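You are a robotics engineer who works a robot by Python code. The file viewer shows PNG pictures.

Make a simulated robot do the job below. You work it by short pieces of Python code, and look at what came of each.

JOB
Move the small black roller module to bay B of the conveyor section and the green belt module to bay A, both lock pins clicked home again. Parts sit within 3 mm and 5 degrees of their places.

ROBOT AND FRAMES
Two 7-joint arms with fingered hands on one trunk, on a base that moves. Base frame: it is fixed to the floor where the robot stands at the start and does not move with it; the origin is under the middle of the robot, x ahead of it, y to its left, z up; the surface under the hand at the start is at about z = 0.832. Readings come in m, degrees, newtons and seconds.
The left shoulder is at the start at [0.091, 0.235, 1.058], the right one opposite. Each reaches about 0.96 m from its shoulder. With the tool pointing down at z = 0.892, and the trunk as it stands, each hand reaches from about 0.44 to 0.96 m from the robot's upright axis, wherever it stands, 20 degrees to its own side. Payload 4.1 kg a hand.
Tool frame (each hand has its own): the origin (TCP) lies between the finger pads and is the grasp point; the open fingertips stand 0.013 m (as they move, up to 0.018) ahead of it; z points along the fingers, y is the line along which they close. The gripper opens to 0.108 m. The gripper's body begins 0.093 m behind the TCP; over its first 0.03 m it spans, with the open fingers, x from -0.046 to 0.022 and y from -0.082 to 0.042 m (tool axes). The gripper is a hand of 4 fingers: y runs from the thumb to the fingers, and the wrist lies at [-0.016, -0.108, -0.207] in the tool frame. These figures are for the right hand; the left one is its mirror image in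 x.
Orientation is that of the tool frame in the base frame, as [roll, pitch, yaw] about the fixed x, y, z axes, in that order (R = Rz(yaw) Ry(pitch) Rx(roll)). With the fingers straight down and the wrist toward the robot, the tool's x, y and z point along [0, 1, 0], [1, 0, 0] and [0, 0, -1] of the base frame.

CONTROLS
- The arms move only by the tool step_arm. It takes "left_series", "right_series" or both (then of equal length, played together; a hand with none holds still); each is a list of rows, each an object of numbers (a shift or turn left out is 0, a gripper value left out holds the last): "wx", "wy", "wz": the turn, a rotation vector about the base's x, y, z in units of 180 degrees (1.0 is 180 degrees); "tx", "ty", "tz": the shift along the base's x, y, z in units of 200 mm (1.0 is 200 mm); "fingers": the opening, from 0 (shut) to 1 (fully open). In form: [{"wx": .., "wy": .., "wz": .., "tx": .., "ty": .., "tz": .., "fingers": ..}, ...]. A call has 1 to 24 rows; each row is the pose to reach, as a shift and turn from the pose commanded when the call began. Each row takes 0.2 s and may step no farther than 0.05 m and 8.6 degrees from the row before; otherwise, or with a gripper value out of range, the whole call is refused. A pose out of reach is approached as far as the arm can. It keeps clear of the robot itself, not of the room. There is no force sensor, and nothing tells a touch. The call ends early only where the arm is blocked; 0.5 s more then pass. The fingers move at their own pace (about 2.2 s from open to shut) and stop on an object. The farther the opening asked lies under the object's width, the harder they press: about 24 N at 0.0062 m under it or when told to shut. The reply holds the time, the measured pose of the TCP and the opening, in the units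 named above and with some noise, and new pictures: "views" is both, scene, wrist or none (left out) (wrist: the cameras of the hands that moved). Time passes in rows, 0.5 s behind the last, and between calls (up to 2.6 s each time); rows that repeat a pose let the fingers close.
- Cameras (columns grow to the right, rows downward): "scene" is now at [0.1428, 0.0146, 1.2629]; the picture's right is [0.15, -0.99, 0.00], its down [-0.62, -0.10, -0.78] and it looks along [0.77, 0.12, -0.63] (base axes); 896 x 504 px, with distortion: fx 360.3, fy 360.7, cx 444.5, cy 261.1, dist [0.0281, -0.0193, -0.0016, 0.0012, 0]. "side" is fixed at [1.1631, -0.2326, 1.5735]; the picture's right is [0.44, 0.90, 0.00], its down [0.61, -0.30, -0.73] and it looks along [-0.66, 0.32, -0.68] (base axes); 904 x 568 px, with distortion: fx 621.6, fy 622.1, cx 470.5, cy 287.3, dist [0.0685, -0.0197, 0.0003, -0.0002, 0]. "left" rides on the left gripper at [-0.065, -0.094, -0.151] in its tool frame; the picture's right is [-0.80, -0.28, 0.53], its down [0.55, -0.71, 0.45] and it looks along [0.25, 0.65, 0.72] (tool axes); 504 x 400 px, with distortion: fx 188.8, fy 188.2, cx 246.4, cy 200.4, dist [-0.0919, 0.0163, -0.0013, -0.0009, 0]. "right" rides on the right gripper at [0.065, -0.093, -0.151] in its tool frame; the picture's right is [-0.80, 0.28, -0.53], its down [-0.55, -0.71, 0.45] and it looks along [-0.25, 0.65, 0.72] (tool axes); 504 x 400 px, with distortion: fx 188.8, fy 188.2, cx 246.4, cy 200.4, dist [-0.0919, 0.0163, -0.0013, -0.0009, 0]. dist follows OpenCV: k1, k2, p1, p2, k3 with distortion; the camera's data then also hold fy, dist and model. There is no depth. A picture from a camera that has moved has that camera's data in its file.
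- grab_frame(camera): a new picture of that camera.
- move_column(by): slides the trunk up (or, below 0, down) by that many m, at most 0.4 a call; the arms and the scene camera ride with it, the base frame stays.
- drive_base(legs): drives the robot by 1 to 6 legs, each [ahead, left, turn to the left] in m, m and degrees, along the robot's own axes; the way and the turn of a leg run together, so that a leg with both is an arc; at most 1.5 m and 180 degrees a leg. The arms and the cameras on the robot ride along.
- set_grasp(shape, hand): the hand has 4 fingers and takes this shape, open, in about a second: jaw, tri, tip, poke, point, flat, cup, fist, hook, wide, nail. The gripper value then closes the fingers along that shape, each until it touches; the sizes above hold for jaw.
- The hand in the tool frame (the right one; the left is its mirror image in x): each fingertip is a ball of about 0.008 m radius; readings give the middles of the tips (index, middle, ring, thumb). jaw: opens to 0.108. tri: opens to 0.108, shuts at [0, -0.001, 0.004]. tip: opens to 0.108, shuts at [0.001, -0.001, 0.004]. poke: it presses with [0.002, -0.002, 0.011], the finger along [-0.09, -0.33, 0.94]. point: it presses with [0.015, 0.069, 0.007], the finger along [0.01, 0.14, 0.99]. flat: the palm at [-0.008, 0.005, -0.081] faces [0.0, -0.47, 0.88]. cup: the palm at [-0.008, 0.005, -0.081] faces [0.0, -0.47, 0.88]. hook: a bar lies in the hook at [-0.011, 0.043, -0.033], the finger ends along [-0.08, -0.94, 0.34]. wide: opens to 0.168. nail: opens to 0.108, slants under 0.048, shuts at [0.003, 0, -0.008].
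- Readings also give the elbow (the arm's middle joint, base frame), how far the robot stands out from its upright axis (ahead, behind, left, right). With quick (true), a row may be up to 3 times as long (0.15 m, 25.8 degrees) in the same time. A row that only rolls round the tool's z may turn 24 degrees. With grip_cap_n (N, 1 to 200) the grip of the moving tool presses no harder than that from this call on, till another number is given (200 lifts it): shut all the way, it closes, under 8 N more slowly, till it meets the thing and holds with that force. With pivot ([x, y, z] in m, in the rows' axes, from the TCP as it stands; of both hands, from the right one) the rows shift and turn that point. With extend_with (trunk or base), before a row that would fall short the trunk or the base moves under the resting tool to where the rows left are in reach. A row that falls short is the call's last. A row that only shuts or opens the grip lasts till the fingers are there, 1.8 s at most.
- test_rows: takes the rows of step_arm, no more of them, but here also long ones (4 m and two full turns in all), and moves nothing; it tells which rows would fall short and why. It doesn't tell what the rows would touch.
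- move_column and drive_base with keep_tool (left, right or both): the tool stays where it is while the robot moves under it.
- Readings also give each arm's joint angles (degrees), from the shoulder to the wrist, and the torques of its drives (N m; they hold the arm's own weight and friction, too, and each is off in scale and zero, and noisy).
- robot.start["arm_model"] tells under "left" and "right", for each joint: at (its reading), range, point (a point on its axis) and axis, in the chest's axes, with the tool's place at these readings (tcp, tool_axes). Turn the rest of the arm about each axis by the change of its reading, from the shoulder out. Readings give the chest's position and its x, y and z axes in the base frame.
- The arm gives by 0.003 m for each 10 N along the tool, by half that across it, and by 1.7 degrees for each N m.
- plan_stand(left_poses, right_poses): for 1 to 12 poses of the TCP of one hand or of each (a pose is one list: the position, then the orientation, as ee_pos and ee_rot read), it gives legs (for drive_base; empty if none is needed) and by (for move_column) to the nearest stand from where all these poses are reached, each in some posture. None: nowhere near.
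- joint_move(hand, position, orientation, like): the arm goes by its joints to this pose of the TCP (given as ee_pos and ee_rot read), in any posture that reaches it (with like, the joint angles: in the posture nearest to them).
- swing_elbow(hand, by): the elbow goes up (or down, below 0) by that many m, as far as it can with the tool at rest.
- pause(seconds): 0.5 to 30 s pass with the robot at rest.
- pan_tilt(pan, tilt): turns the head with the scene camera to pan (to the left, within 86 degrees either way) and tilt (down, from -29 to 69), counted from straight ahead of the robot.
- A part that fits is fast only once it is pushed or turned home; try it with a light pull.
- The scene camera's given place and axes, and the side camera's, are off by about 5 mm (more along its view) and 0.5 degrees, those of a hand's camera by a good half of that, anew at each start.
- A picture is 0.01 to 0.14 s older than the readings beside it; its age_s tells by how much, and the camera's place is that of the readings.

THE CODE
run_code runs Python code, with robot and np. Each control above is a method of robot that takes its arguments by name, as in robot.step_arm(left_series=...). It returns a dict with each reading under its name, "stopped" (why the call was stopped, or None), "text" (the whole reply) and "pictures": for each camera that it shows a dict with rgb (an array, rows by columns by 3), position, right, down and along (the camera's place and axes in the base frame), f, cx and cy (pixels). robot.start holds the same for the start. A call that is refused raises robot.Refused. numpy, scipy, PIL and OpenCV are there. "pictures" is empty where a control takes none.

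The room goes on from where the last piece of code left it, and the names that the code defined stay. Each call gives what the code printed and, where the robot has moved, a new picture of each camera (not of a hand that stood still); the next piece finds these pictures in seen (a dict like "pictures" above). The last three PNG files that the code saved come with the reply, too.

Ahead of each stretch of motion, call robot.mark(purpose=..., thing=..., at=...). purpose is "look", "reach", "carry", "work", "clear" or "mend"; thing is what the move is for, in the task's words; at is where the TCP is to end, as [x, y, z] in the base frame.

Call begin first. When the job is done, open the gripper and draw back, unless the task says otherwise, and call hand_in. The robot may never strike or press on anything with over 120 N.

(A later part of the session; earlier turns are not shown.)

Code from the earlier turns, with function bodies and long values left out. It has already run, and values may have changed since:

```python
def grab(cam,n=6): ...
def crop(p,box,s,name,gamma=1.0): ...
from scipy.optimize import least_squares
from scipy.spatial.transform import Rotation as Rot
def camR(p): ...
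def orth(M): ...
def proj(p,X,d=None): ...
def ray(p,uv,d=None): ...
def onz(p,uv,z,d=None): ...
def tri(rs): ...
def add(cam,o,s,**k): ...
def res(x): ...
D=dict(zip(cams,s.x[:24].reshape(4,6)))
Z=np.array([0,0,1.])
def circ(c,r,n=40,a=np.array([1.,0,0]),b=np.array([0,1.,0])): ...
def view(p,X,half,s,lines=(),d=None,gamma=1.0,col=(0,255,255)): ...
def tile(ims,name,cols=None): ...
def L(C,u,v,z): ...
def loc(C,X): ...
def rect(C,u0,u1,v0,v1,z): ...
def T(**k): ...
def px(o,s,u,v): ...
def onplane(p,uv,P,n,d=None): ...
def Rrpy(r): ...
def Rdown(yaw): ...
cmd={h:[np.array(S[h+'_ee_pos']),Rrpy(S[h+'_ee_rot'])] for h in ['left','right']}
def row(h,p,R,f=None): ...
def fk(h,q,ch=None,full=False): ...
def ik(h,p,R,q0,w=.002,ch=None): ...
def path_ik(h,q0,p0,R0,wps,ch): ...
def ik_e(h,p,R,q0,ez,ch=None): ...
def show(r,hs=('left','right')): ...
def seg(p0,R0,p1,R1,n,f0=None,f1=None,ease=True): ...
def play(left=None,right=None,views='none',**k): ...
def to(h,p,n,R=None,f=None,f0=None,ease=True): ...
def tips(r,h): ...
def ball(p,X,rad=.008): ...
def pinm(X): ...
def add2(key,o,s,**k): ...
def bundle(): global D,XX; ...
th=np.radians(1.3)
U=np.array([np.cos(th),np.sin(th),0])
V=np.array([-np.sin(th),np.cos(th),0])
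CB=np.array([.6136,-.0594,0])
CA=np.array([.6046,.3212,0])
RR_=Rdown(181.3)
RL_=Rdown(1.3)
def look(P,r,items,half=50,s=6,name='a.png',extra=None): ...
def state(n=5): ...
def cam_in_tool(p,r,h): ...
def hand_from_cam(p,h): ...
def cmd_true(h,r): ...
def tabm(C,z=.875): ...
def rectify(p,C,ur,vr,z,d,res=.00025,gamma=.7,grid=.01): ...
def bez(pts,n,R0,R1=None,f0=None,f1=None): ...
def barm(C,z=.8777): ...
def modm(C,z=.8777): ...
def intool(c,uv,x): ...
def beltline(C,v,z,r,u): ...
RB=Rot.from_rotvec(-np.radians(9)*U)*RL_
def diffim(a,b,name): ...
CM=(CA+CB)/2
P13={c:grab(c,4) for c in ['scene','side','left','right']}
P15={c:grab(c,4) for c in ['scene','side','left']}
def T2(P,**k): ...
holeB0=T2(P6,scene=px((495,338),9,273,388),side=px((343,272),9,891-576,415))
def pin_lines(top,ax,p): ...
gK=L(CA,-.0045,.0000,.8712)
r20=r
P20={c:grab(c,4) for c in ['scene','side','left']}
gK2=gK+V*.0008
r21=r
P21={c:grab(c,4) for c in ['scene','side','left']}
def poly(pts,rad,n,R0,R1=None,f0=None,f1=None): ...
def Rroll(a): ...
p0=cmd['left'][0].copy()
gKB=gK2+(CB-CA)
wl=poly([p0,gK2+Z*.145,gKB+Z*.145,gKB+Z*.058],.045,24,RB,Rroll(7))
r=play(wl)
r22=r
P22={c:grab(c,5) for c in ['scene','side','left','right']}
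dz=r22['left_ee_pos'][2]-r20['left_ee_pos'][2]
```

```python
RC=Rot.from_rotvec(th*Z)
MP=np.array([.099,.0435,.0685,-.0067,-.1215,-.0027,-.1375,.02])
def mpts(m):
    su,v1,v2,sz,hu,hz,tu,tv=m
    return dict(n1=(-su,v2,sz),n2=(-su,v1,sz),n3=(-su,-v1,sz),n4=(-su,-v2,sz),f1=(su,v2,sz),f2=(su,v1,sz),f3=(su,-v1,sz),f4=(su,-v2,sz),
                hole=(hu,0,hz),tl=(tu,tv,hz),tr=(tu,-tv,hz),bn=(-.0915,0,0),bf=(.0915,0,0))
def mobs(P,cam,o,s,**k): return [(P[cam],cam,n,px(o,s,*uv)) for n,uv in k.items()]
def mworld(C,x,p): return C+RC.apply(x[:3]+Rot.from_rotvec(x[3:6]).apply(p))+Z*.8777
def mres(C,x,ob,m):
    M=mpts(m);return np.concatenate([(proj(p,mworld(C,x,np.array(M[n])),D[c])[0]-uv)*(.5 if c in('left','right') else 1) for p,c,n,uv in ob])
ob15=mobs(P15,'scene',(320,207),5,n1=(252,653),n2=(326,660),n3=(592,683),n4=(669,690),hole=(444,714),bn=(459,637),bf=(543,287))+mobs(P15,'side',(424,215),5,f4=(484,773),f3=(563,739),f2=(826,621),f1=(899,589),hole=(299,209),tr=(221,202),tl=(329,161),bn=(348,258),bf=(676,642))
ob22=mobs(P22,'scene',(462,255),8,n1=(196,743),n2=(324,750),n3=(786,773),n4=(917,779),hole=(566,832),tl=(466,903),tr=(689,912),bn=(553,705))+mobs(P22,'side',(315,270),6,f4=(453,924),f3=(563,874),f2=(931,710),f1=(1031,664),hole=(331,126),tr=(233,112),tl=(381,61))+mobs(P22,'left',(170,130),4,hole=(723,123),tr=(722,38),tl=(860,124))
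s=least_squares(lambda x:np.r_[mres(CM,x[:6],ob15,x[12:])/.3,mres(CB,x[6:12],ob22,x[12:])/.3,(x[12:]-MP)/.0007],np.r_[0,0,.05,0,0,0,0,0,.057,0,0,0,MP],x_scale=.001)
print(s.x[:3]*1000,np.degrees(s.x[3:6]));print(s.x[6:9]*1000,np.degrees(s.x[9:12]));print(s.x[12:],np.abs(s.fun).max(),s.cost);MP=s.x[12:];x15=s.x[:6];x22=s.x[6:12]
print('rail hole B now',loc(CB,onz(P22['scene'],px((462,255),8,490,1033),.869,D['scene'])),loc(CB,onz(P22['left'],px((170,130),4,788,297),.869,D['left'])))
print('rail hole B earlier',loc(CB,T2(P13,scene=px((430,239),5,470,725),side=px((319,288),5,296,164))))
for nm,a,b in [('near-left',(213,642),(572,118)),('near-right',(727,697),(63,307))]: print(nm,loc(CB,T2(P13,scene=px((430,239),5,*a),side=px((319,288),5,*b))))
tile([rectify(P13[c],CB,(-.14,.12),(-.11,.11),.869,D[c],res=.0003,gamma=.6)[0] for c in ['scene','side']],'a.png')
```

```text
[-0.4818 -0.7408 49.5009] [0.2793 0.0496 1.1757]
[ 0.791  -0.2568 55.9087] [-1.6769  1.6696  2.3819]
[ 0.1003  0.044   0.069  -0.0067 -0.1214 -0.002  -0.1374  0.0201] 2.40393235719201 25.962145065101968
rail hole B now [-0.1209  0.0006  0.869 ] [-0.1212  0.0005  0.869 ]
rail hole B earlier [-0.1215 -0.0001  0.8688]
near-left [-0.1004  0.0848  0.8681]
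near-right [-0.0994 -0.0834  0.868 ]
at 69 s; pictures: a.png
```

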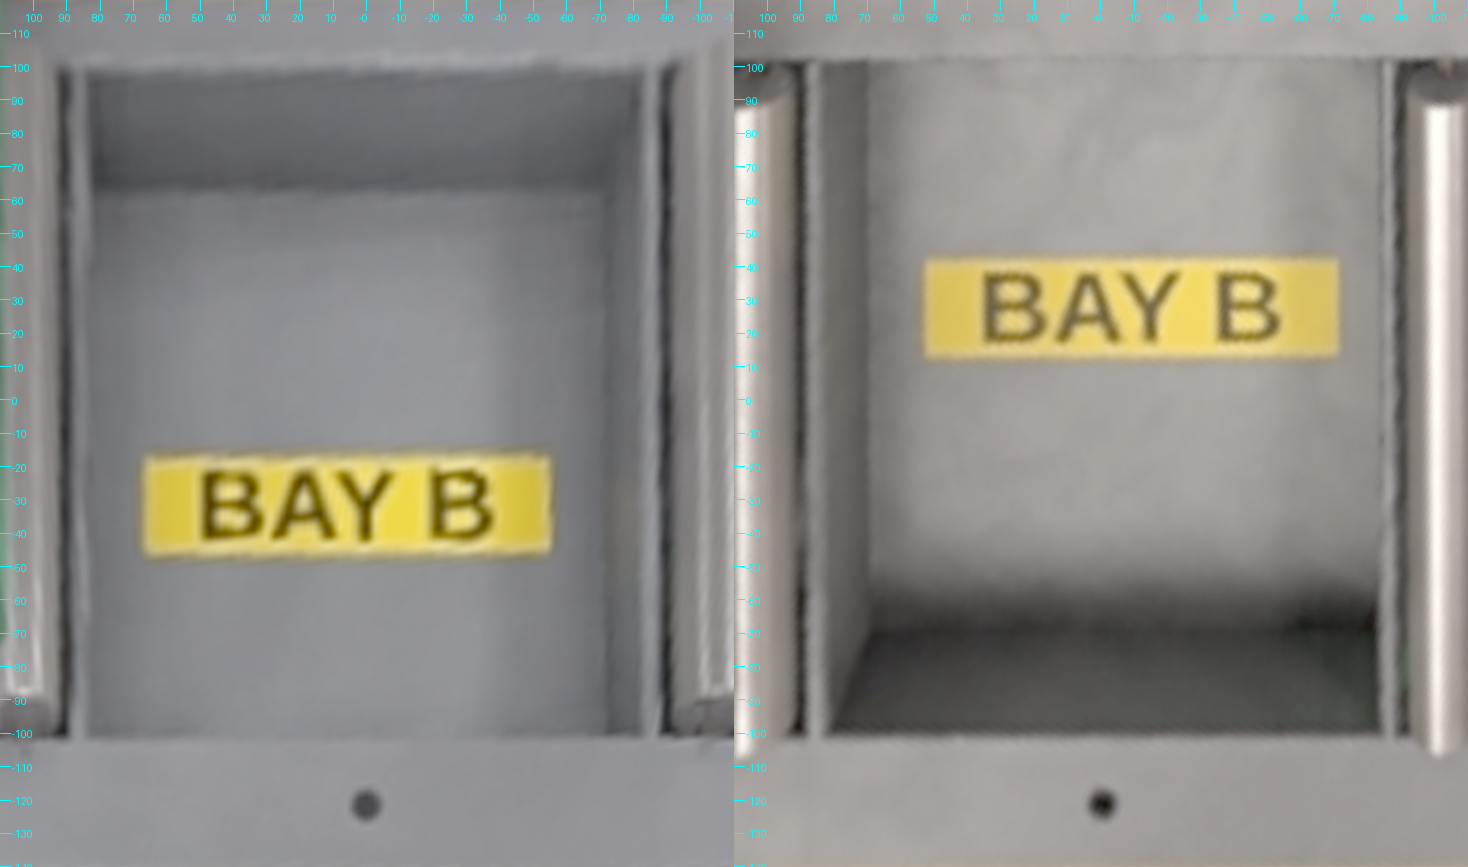

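```python
def correct(C,x,dz,h='left',off=(0,0)):
    dR=RC*Rot.from_rotvec(x[3:6]).inv()*RC.inv()
    o=mworld(C,x,np.zeros(3));t=L(C,off[0],off[1],.8777+dz)
    return t+dR.apply(cmd[h][0]-o),dR*cmd[h][1]
p1,R1=correct(CB,x22,.040,off=(.0003,.0002));print(p1,R1.as_euler('xyz',degrees=True))
r=play(to('left',p1,5,R1));r23=r
P23={c:grab(c,5) for c in ['scene','side','left']}
def modlines(C,x):
    M=mpts(MP);out=[]
    for z in (0,-.0445): out.append(np.array([mworld(C,x,np.array([a*.0995,b*.082,z])) for a,b in [(1,1),(1,-1),(-1,-1),(-1,1),(1,1)]]))
    return out+[mworld(C,x,np.array(M[n]))[None] for n in M]
xg=np.r_[0,0,.040,0,0,0]
tile([view(P23['scene'],(532,330),(70,70),8,modlines(CB,xg),D['scene'],gamma=.6)],'a.png')
tile([view(P23['side'],(410,370),(95,95),6,modlines(CB,xg),D['side'],gamma=.6)],'b.png')
tile([view(P23['left'],(295,255),(125,125),4,modlines(CB,xg),D['left'],gamma=.6)],'c.png')
```

```text
[ 0.6088 -0.0579  0.9132] [174.7116  -1.634   -1.1066]
left err mm [0.5 1.1 2.4] deg [-0.11  0.14  0.1 ]
stopped None t 70.7 chest [0.0052, -0.0018, 1.1743]
left [0.6093, -0.0568, 0.9156] [174.6, -1.5, -1.0] w 0.0088 elbow [0.4157, 0.3334, 1.0132] 
   q [56.6, 27.0, -44.5, 101.0, 78.0, -72.4, -21.7] tq [28.51, 4.55, 14.8, 6.79, -0.58, 1.89, 0.2] 
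   tips [[-0.0077, 0.0125, 0.0045], [0.0098, 0.0121, 0.0042], [0.0279, 0.0116, 0.0011], [-0.0003, -0.0128, 0.0039]]
at 71 s; pictures: scene, left, side, a.png, b.png, c.png
```

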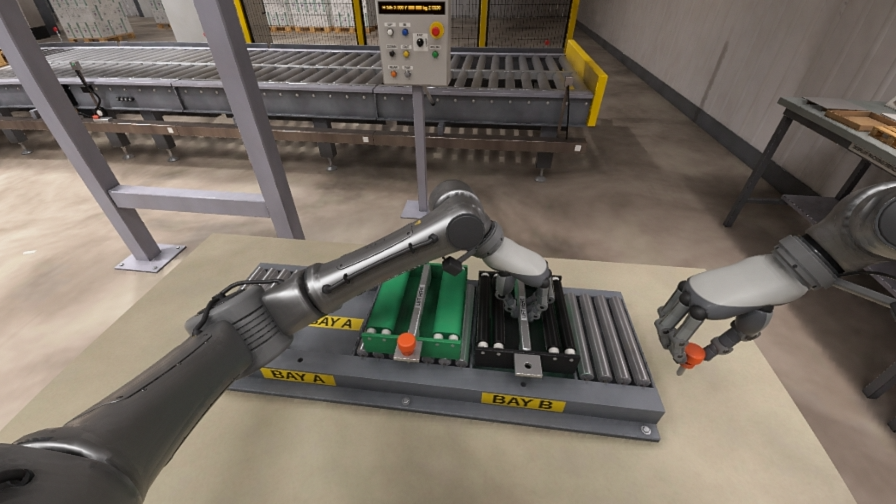

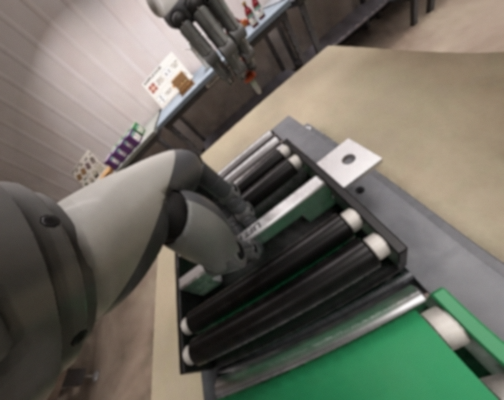

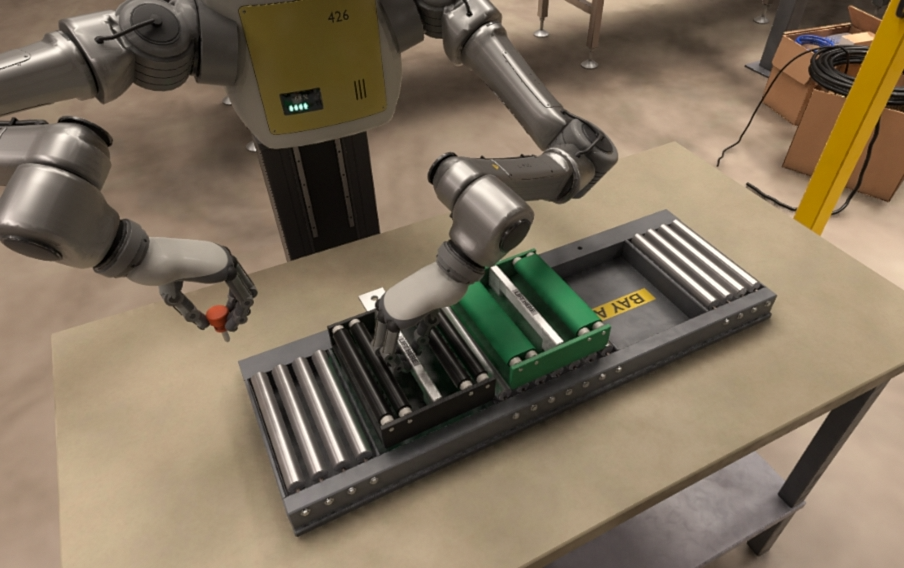

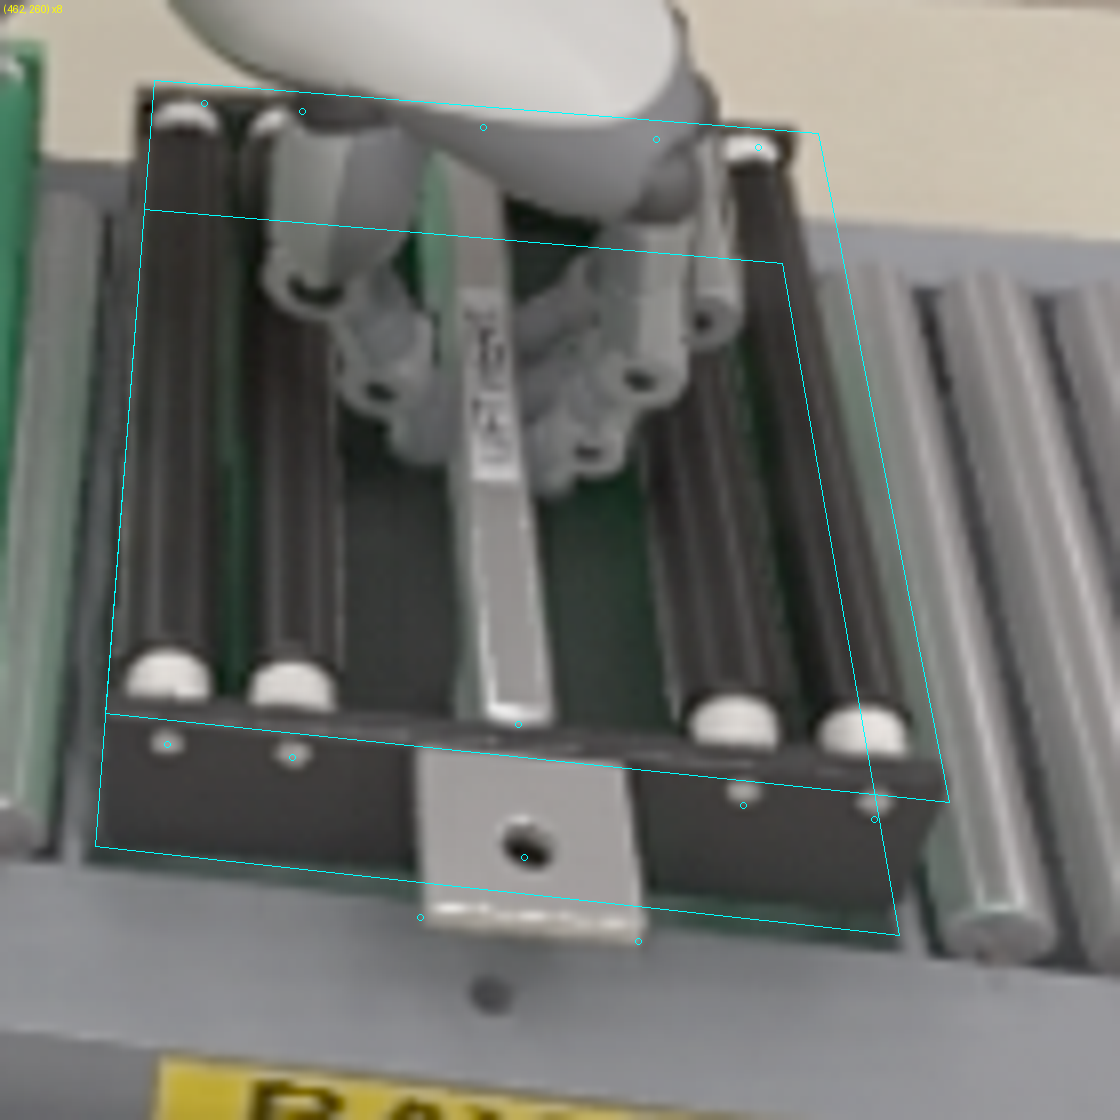

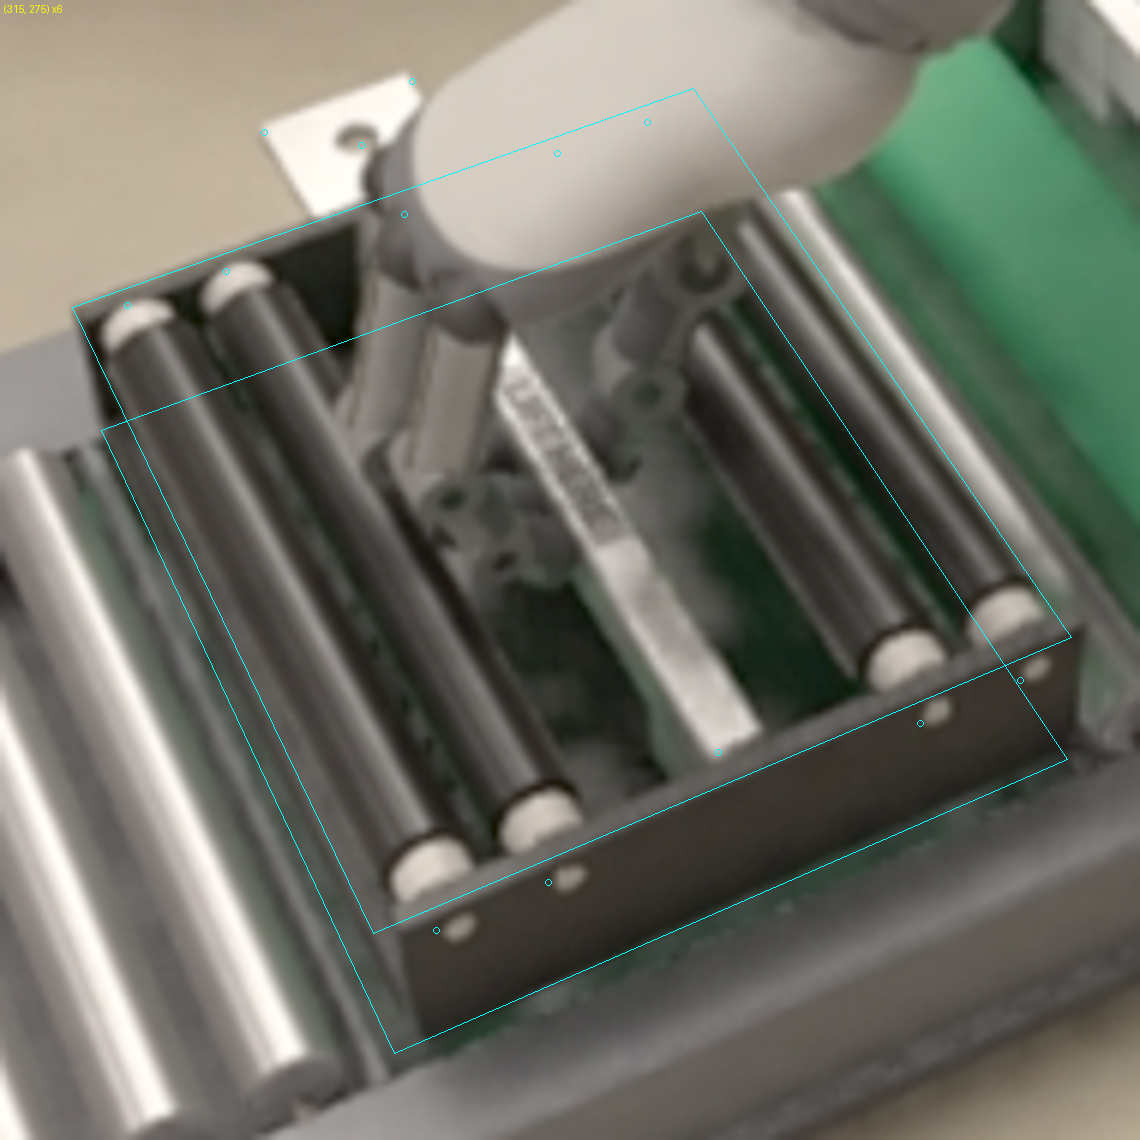

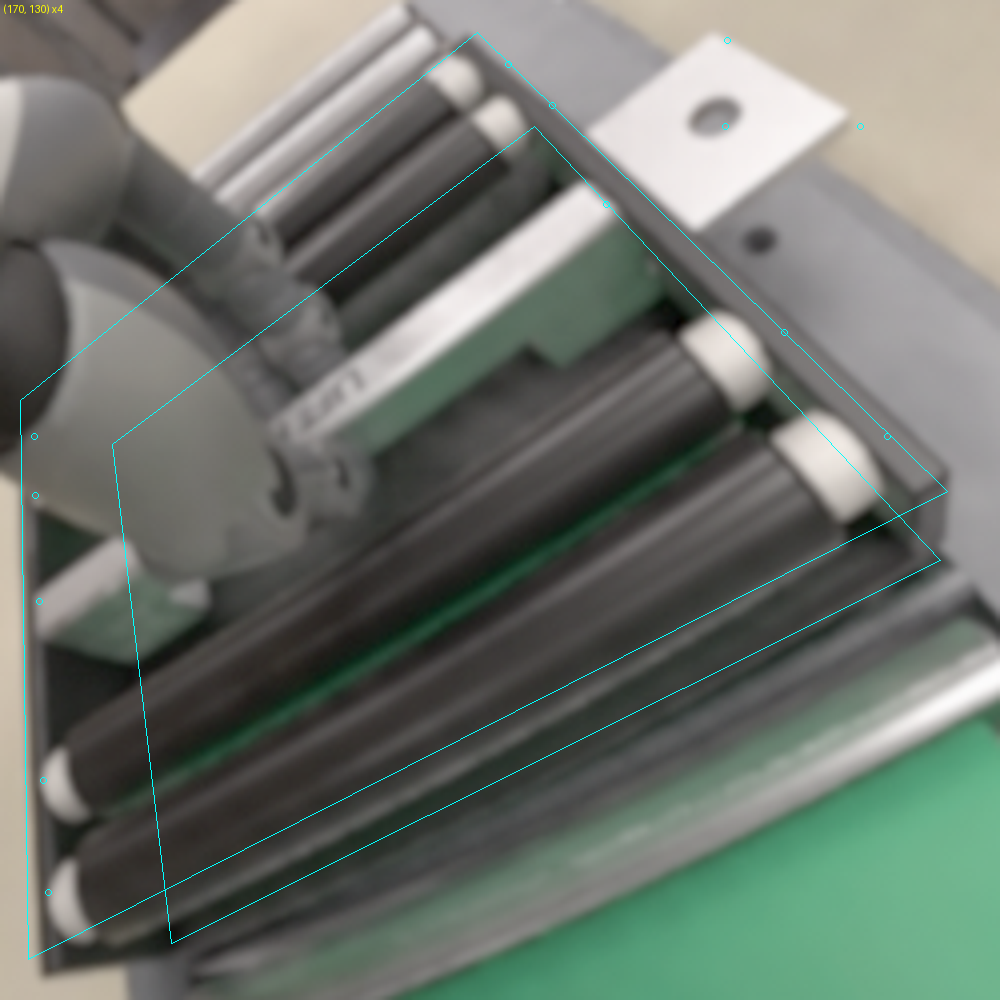

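```python
def mfit(C,ob,dz):
    s=least_squares(lambda x:mres(C,x,ob,MP)/.3,np.r_[0,0,dz,0,0,0],x_scale=.001,loss='soft_l1');print('pose mm',s.x[:3]*1000,'deg',np.degrees(s.x[3:]),'maxres px',np.abs(s.fun).max()*.3);return s.x
ob23=mobs(P23,'scene',(462,260),8,n1=(167,741),n2=(293,753),n3=(742,790),n4=(873,801),hole=(527,847),tl=(423,909),tr=(645,926),bn=(520,715))+mobs(P23,'side',(315,275),6,f4=(458,927),f3=(569,877),f2=(936,711),f1=(1037,666),hole=(356,138),tr=(260,124),tl=(406,72))+mobs(P23,'left',(170,130),4,hole=(714,117),tr=(713,32),tl=(850,115))
x23=mfit(CB,ob23,.04)
def inhand(C,x,r):
    Rh=Rrpy(r['left_ee_rot']);Rm=RC*Rot.from_rotvec(x[3:6]);return Rm.inv().apply(np.array(r['left_ee_pos'])-mworld(C,x,np.zeros(3)))*1000,(Rm.inv()*Rh).as_euler('xyz',degrees=True)
print(inhand(CA,np.zeros(6),r20),inhand(CB,x22,r22),inhand(CB,x23,r23),sep='\n')
print('rail hole B now',loc(CB,onz(P23['scene'],px((462,260),8,490,994),.869,D['scene'])),loc(CB,onz(P23['left'],px((170,130),4,760,241),.869,D['left'])))
print(hand_from_cam(P22['left'],'left')[0],hand_from_cam(P23['left'],'left')[0],cmd['left'][0])
for a in (1,-1):
    for b in (1,-1): print(loc(CB,mworld(CB,x23,np.array([a*.0995,b*.082,-.0445]))))
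```

```text
pose mm [ 0.3823  2.2178 41.8288] deg [0.0049 0.6451 1.2631] maxres px 0.7717041727480023
(array([-4.0604,  1.7926, -6.2   ]), array([170.9,  -0.1,   0. ]))
(array([-5.6004, -0.3589, -4.7895]), array([174.6145,  -1.731 ,  -2.5096]))
(array([-4.566 ,  0.5801, -3.9806]), array([174.6282,  -2.1445,  -3.564 ]))
rail hole B now [-0.1212  0.0005  0.869 ] [-0.1212 -0.0004  0.869 ]
[ 0.6081 -0.0583  0.9284] [ 0.6078 -0.0565  0.9152] [ 0.6088 -0.0579  0.9132]
[0.0975 0.0864 0.8739]
[ 0.1012 -0.0776  0.8739]
[-0.1014  0.082   0.8762]
[-0.0978 -0.082   0.8761]
at 71 s; pictures: none, as the robot has not moved
```

```python
xx=x23.copy();xx[5]+=np.radians(.4)
p1,R1=correct(CB,xx,.0395,off=(.0002,.0005));print(p1,R1.as_euler('xyz',degrees=True))
wl=to('left',p1,3,R1)+seg(p1,R1,p1-Z*.014,R1,4,ease=False)
r=play(wl);r24=r
P24={c:grab(c,4) for c in ['scene','side','left']}
xg=np.r_[0,0,.0255,0,0,0]
tile([view(P24['scene'],(532,335),(70,70),6,modlines(CB,xg),D['scene'],gamma=.6),view(P24['side'],(410,375),(105,105),4,modlines(CB,xg),D['side'],gamma=.6)],'a.png')
```

```text
[ 0.6087 -0.0595  0.9108] [174.7432  -2.2783  -2.7708]
left err mm [-0.5 -0.8 -0.6] deg [ 0.06 -0.02  0.17]
stopped None t 72.6 chest [0.0051, -0.0013, 1.1743]
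left [0.6082, -0.0603, 0.8962] [174.8, -2.3, -2.6] w 0.0088 elbow [0.4191, 0.334, 1.0057] 
   q [55.7, 26.2, -45.7, 99.8, 77.4, -71.4, -24.6] tq [28.99, 1.71, 14.1, 7.22, -0.32, 2.27, 0.18] 
   tips [[-0.0077, 0.0125, 0.0045], [0.011, 0.0125, 0.0033], [0.0281, 0.0114, -0.0012], [0.0002, -0.0137, 0.0031]]
at 73 s; pictures: scene, left, side, a.png
```

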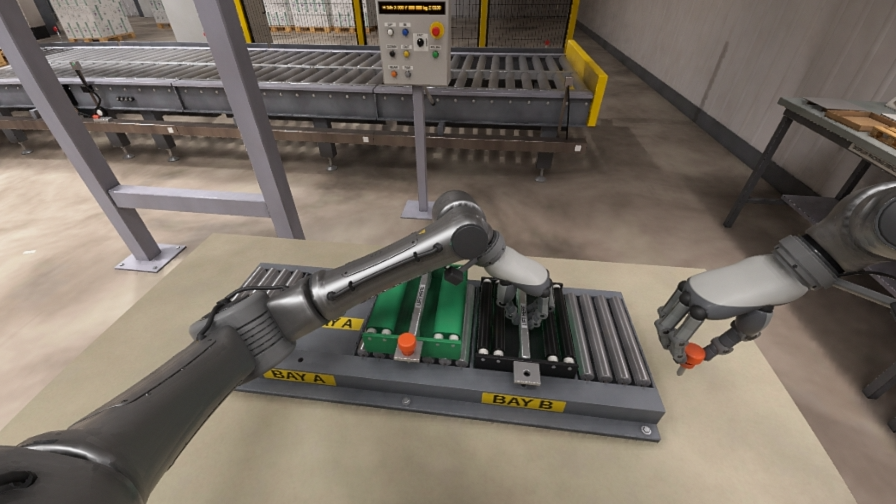

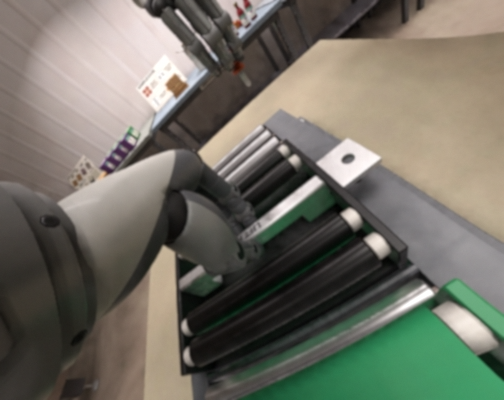

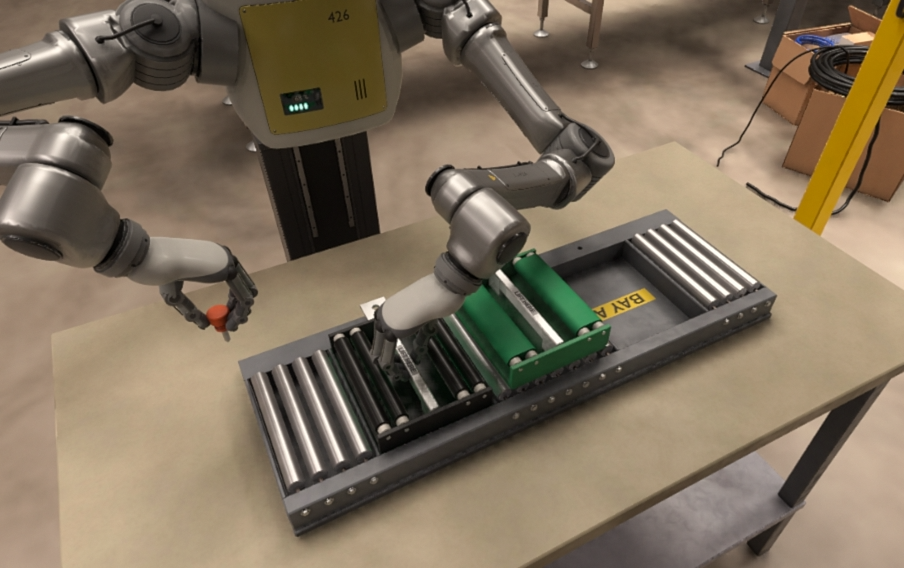

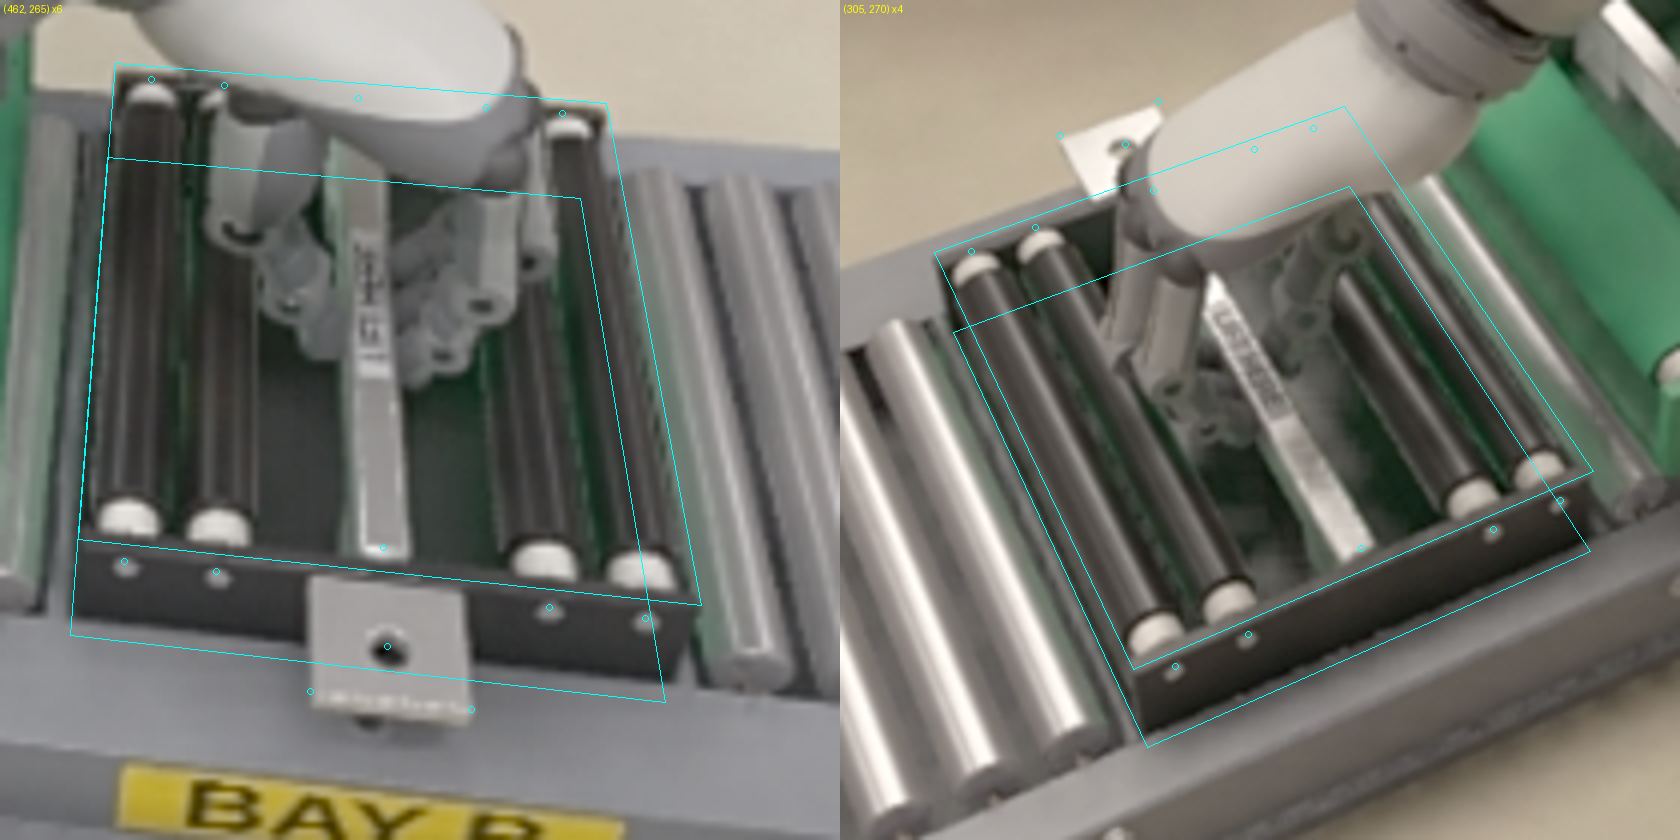

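```python
p1=cmd['left'][0]+[0,0,-.0255]
r=play(to('left',p1,6));r25=r
P25={c:grab(c,4) for c in ['scene','side','left']}
xg=np.zeros(6)
tile([view(P25['scene'],(528,340),(70,70),6,modlines(CB,xg),D['scene'],gamma=.6),view(P25['side'],(410,380),(105,105),4,modlines(CB,xg),D['side'],gamma=.6)],'a.png')
```

```text
left err mm [-1.   0.5  0.4] deg [ 0.05 -0.22  0.07]
stopped None t 74.3 chest [0.0047, -0.002, 1.1743]
left [0.6077, -0.059, 0.8717] [174.8, -2.5, -2.7] w 0.0096 elbow [0.4108, 0.3294, 0.9953] 
   q [53.9, 25.9, -46.7, 98.9, 76.2, -69.9, -26.5] tq [26.97, 3.84, 12.94, 6.42, -0.46, 1.31, 0.15] 
   tips [[-0.0077, 0.0125, 0.0045], [0.0106, 0.0112, 0.004], [0.0281, 0.0114, -0.0012], [0.0009, -0.012, 0.0036]]
at 74 s; pictures: scene, left, side, a.png
```

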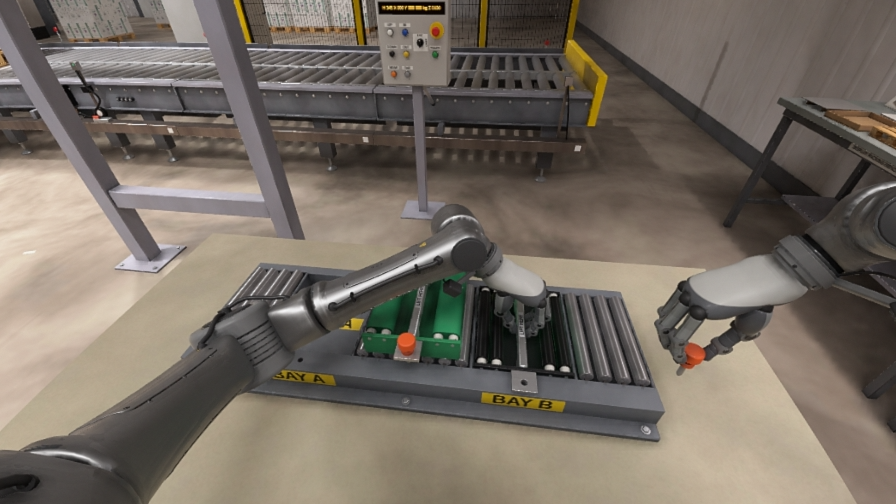

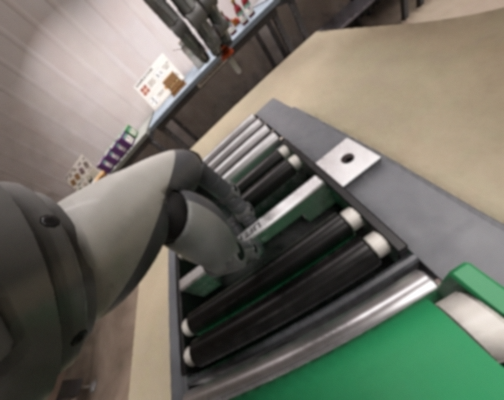

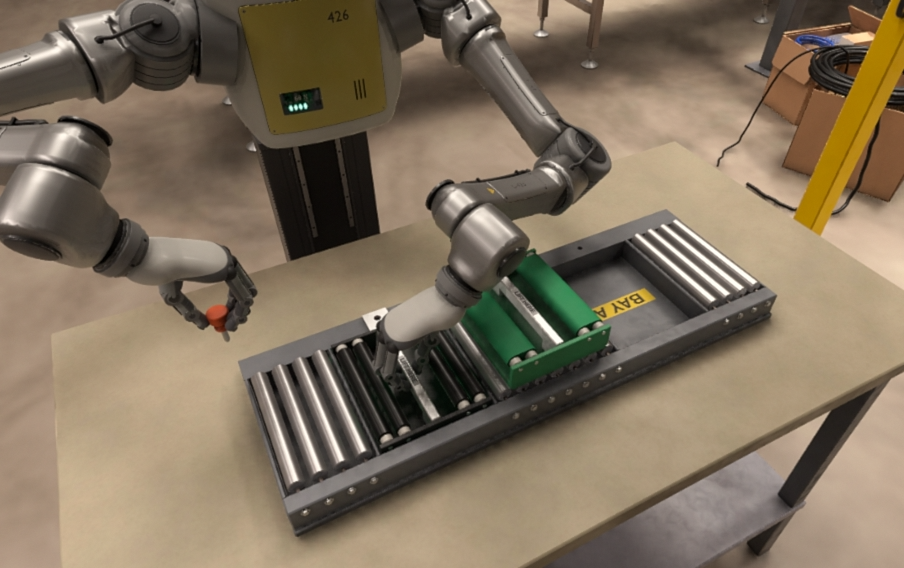

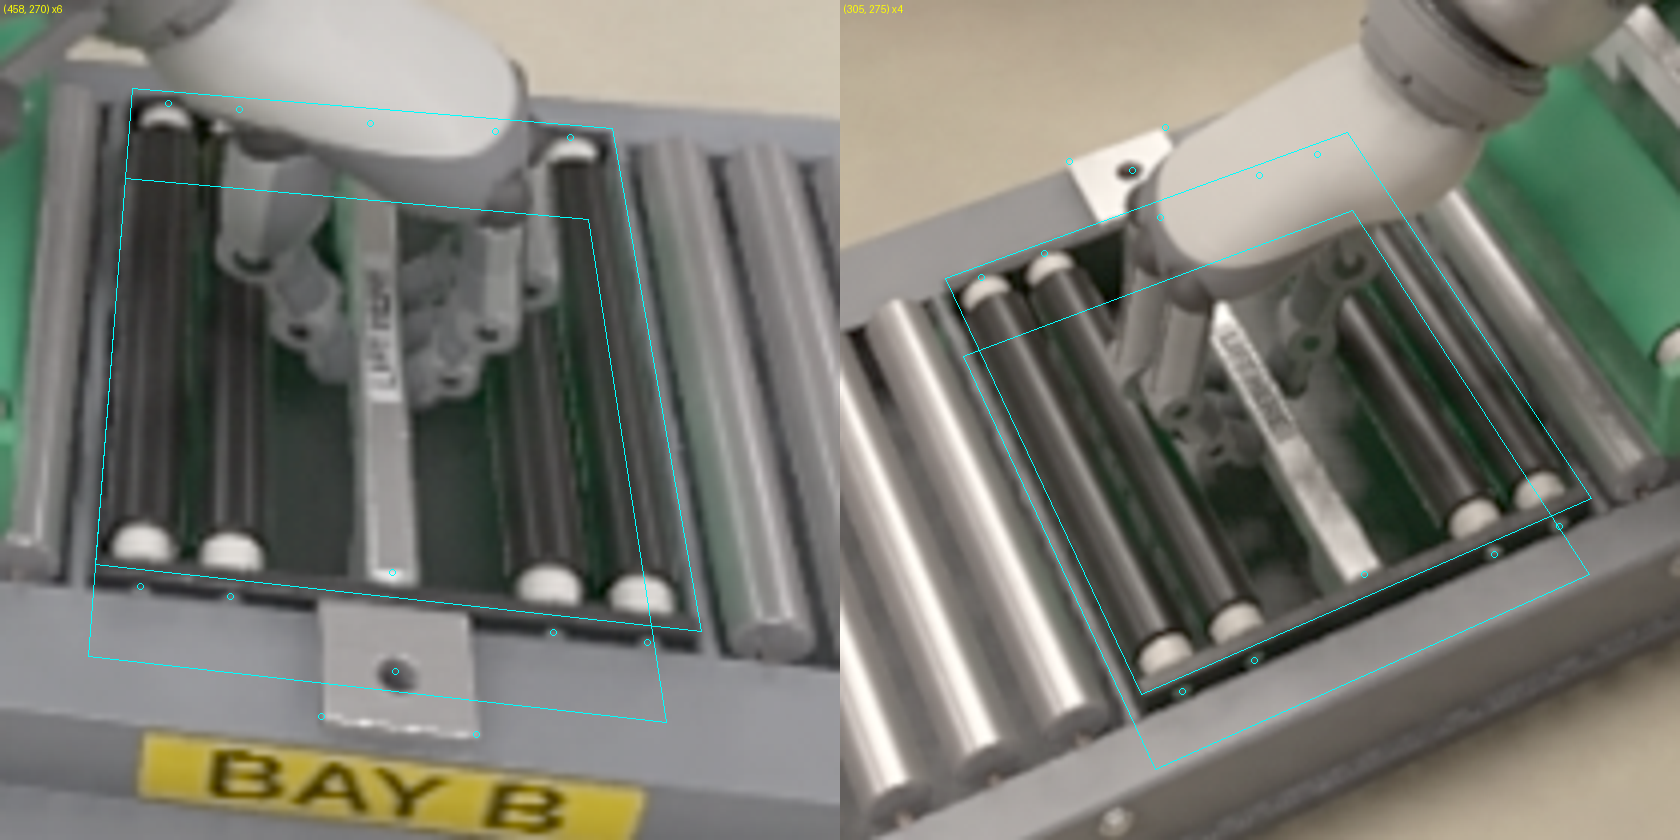

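```python
P25['right']=grab('right',4)
pr=np.array(r25['right_ee_pos']);print(pr,r25['right_ee_rot'],r25['right_fingertips'],r25['right_width'])
tile([view(P25[c],pr-Z*.02,24,14,[],D[c],.8) for c in ['scene','side','right','left']],'a.png',2)
```

```text
[ 0.501  -0.2732  0.985 ] [-180.0, 0.1, -178.7] [[0.0093, 0.017, 0.0047], [-0.0104, 0.0158, 0.0051], [-0.0274, 0.0116, -0.0005], [-0.0005, -0.0197, 0.003]] 0.019
at 74 s; pictures: a.png
```

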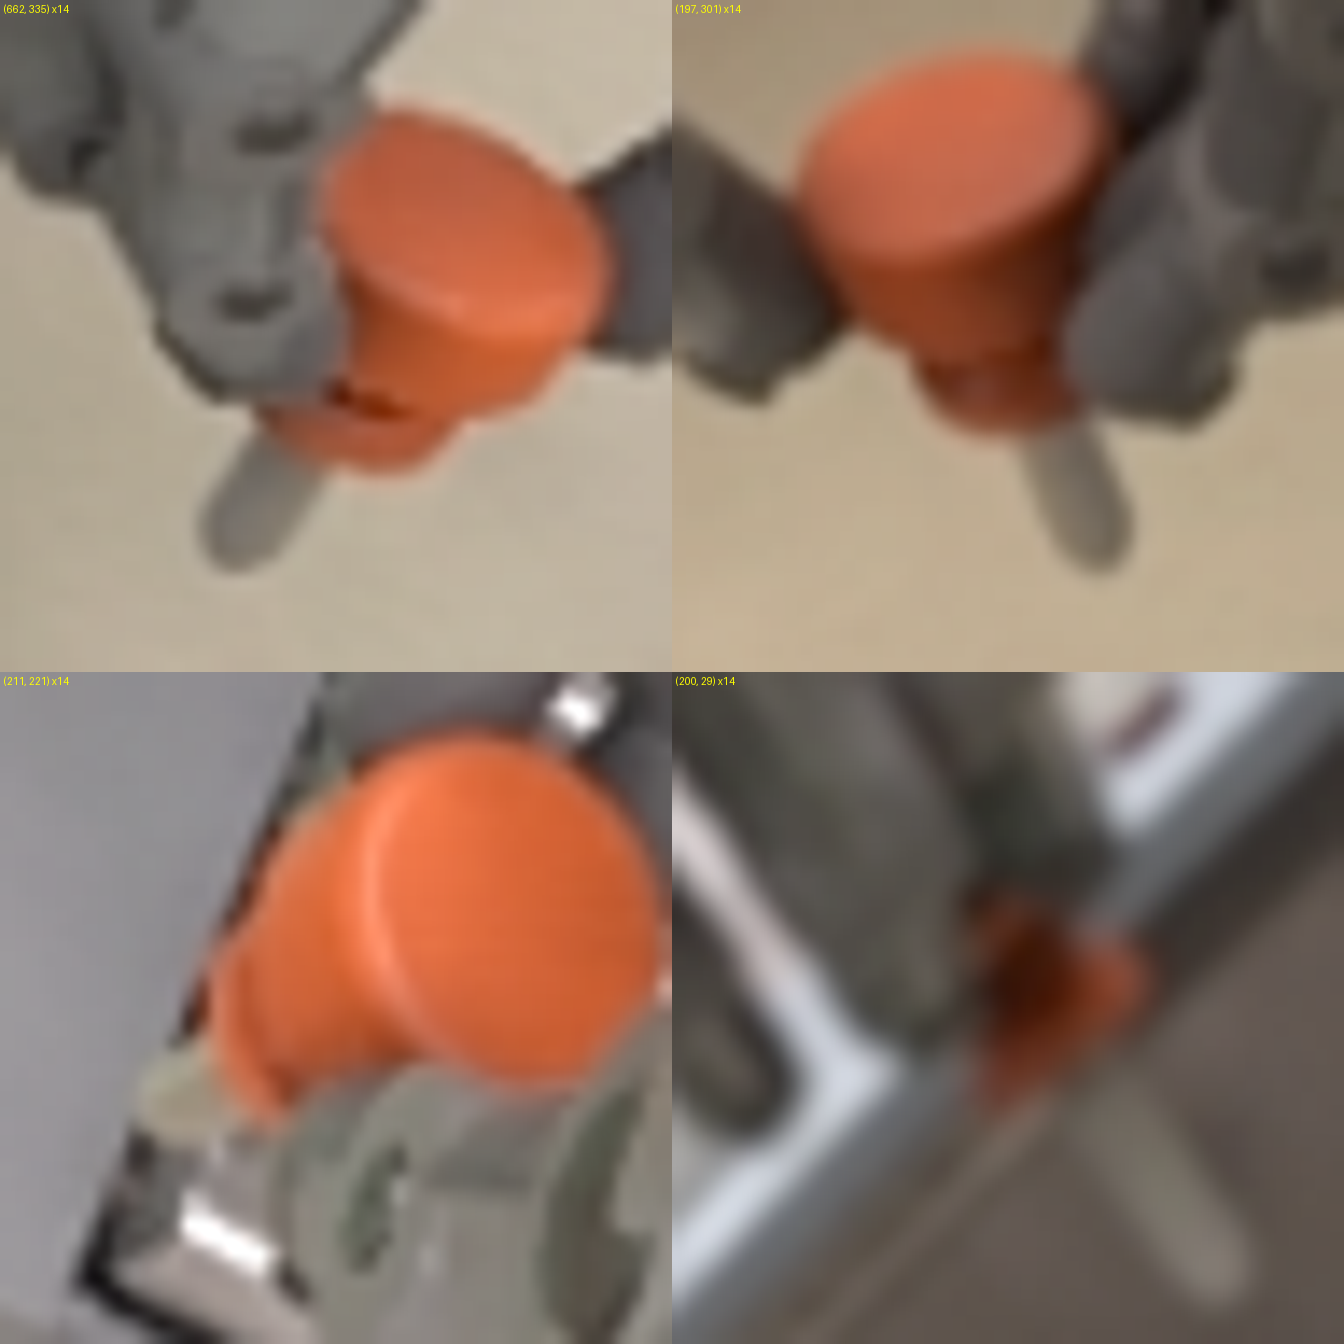

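```python
top=T2(P25,scene=px((662,335),14,463,220),side=px((197,301),14,955-672,158),right=px((211,221),14,510,912-672))
tip=T2(P25,scene=px((662,335),14,236,545),side=px((197,301),14,1095-672,545),left=px((200,29),14,1222-672,1278-672))
ax=(tip-top)/np.linalg.norm(tip-top)
print(top,tip,ax,np.linalg.norm(tip-top),'rel cmd',top-cmd['right'][0],tip-cmd['right'][0],hand_from_cam(P25['right'],'right')[0],cmd['right'][0])
tile([view(P25[c],pr-Z*.02,24,14,pin_lines(top,ax,P25[c]),D[c],.8) for c in ['scene','side','right','left']],'a.png',2)
```

```text
[ 0.4992 -0.2732  0.9897] [ 0.4991 -0.274   0.9346] [-0.0017 -0.0139 -0.9999] 0.0550596271298761 rel cmd [-0.0008 -0.0032  0.0047] [-0.0009 -0.004  -0.0504] [ 0.5    -0.2734  0.9856] [ 0.5   -0.27   0.985]
at 74 s; pictures: a.png
```

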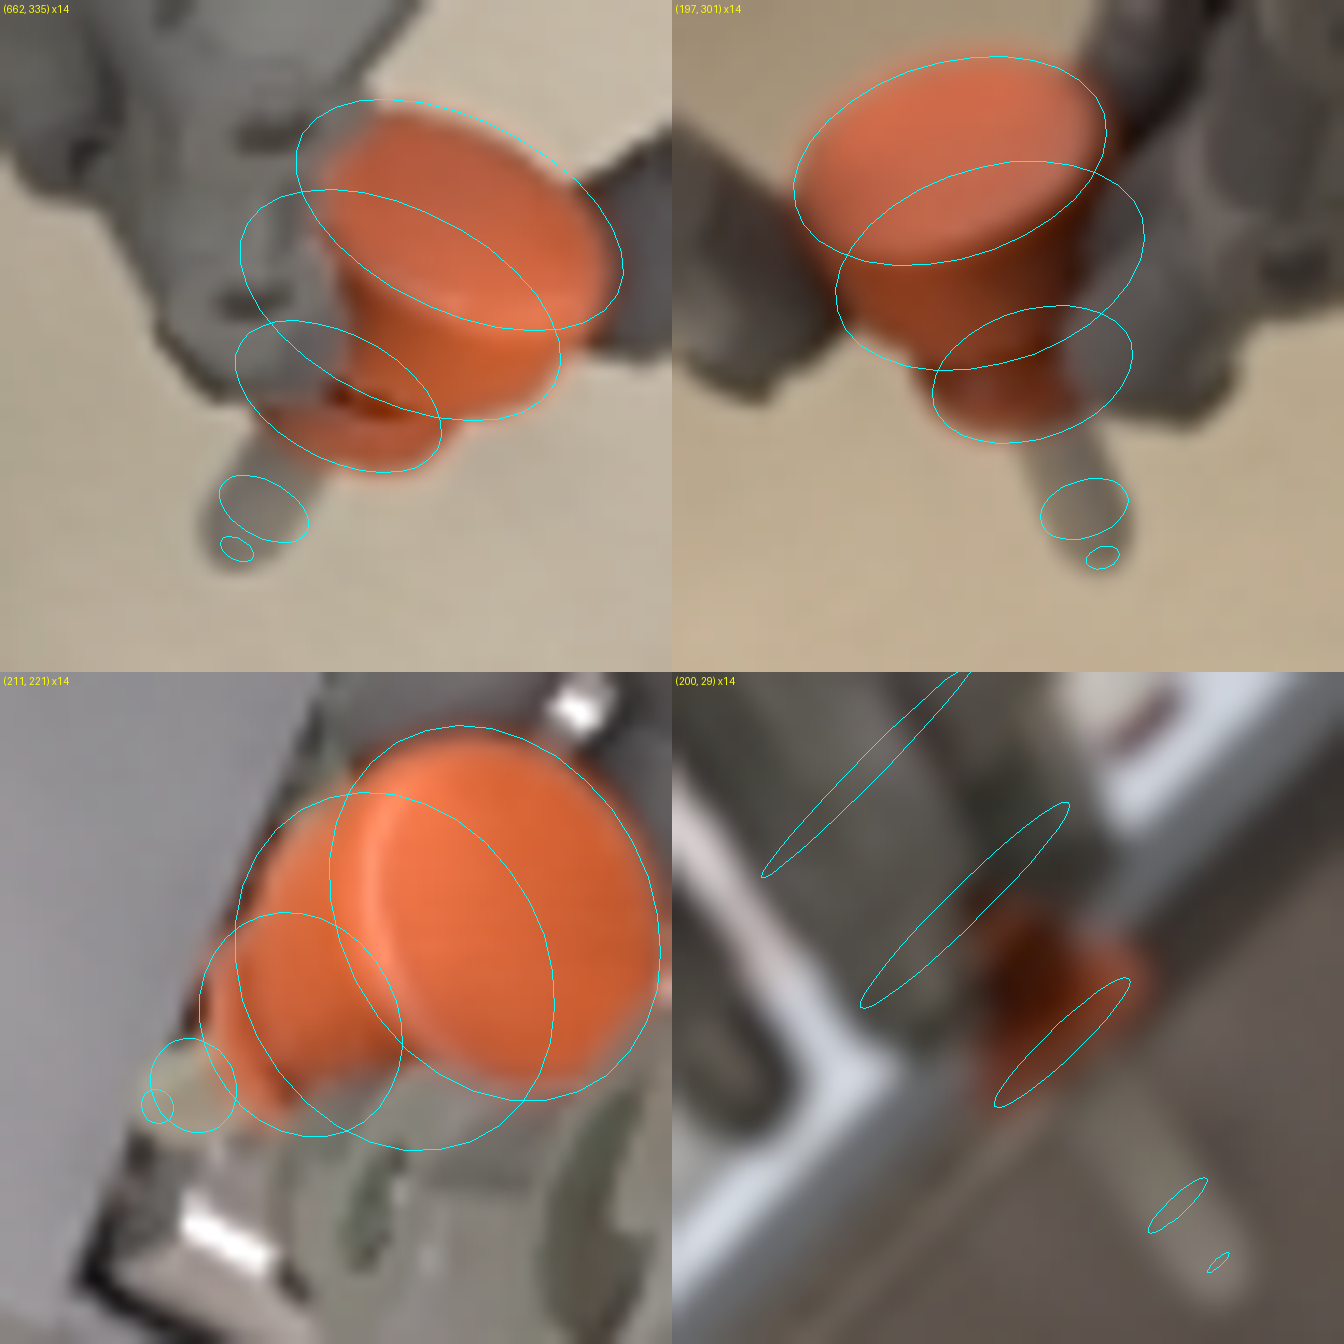

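```python
p1=cmd['left'][0]-Z*.0005;R1=cmd['left'][1]
robot.mark(purpose='clear',thing='black roller module',at=list(p1+Z*.035))
r=play([(p1,R1,.15),(p1,R1,.15),(p1+Z*.012,R1,.15),(p1+Z*.034,R1,.15)])
ct=cmd_true('right',r);print('right cmd true',ct,cmd['right'][0]);cmd['right'][0]=ct
print('left cmd true',cmd_true('left',r),cmd['left'][0])
gG2=mworld(CM,x15,np.array([-.005,.0005,-.0063]));print(gG2)
RG=Rot.from_rotvec(np.radians(.3)*Z)*RB
hovB=np.array([holeB0[0]+.0005,holeB0[1]+.0002,.9345])
robot.mark(purpose='carry',thing='lock pin B to its hole in bay B; left hand reaches for the green belt module',at=list(hovB))
p0=cmd['left'][0].copy();q0=cmd['right'][0].copy()
wl=poly([p0,np.r_[p0[:2],.985],np.r_[gG2[:2],.985],gG2+Z*.027],.04,13,R1,RG,.15,.195)
wr=bez([q0,q0+[0,.08,0],hovB+[0,0,.05],hovB],13,RR_)
r=play(wl,wr);r26=r
P26={c:grab(c,5) for c in ['scene','side','left','right']}
tile([view(P26[c],holeB0+Z*.025,24,14,[circ(holeB0,.005)],D[c],.7) for c in ['scene','side','right','left']],'a.png',2)
```

```text
left err mm [-0.9 -1.7  0.8] deg [ 0.04 -0.32  0.07]
stopped None t 76.0 chest [0.0048, -0.0017, 1.1738]
left [0.6078, -0.0612, 0.9056] [174.8, -2.6, -2.7] w 0.0161 elbow [0.4203, 0.3316, 1.0093] 
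   q [56.2, 26.4, -45.3, 100.3, 77.7, -71.8, -24.1] tq [23.38, 3.83, 10.17, 4.15, -0.41, 0.67, 0.12] 
   tips [[-0.0082, 0.0161, 0.0039], [0.0102, 0.0145, 0.0046], [0.0277, 0.0157, 0.0016], [0.0005, -0.0168, 0.0031]]
right cmd true [ 0.5001 -0.2698  0.9851] [ 0.5   -0.27   0.985]
left cmd true [ 0.6082 -0.06    0.9048] [ 0.6087 -0.0595  0.9048]
[0.6036 0.1305 0.9209]
left err mm [-1.5 -0.3 -0.4] deg [-0.29 -0.21 -0.1 ]
right err mm [-0.6 -0.3 -1.5] deg [ 0.  -0.1 -0. ]
stopped None t 79.8 chest [0.0048, 0.0005, 1.1759]
left [0.6021, 0.1302, 0.9475] [170.7, -0.2, 1.5] w 0.0194 elbow [0.3509, 0.4681, 1.0292] 
   q [46.0, 46.5, -28.9, 108.5, 94.8, -77.0, -32.5] tq [21.35, 9.2, 10.19, 3.51, -0.26, 0.7, 0.09] 
   tips [[-0.0094, 0.0179, 0.0045], [0.0096, 0.018, 0.0045], [0.0281, 0.0182, 0.0016], [0.0005, -0.0187, 0.0027]]
right [0.4923, -0.0624, 0.933] [-180.0, 0.1, -178.7] w 0.0191 elbow [0.3728, -0.483, 1.1142] 
   q [60.3, 55.6, -57.9, 129.9, 87.0, -60.1, -9.4] tq [21.21, 6.48, 8.56, 2.52, -0.62, 0.75, -0.18] 
   tips [[0.0093, 0.017, 0.0047], [-0.0089, 0.0159, 0.0052], [-0.0274, 0.0116, -0.0005], [-0.0005, -0.0197, 0.003]]
at 80 s; pictures: scene, right, left, side, a.png
```

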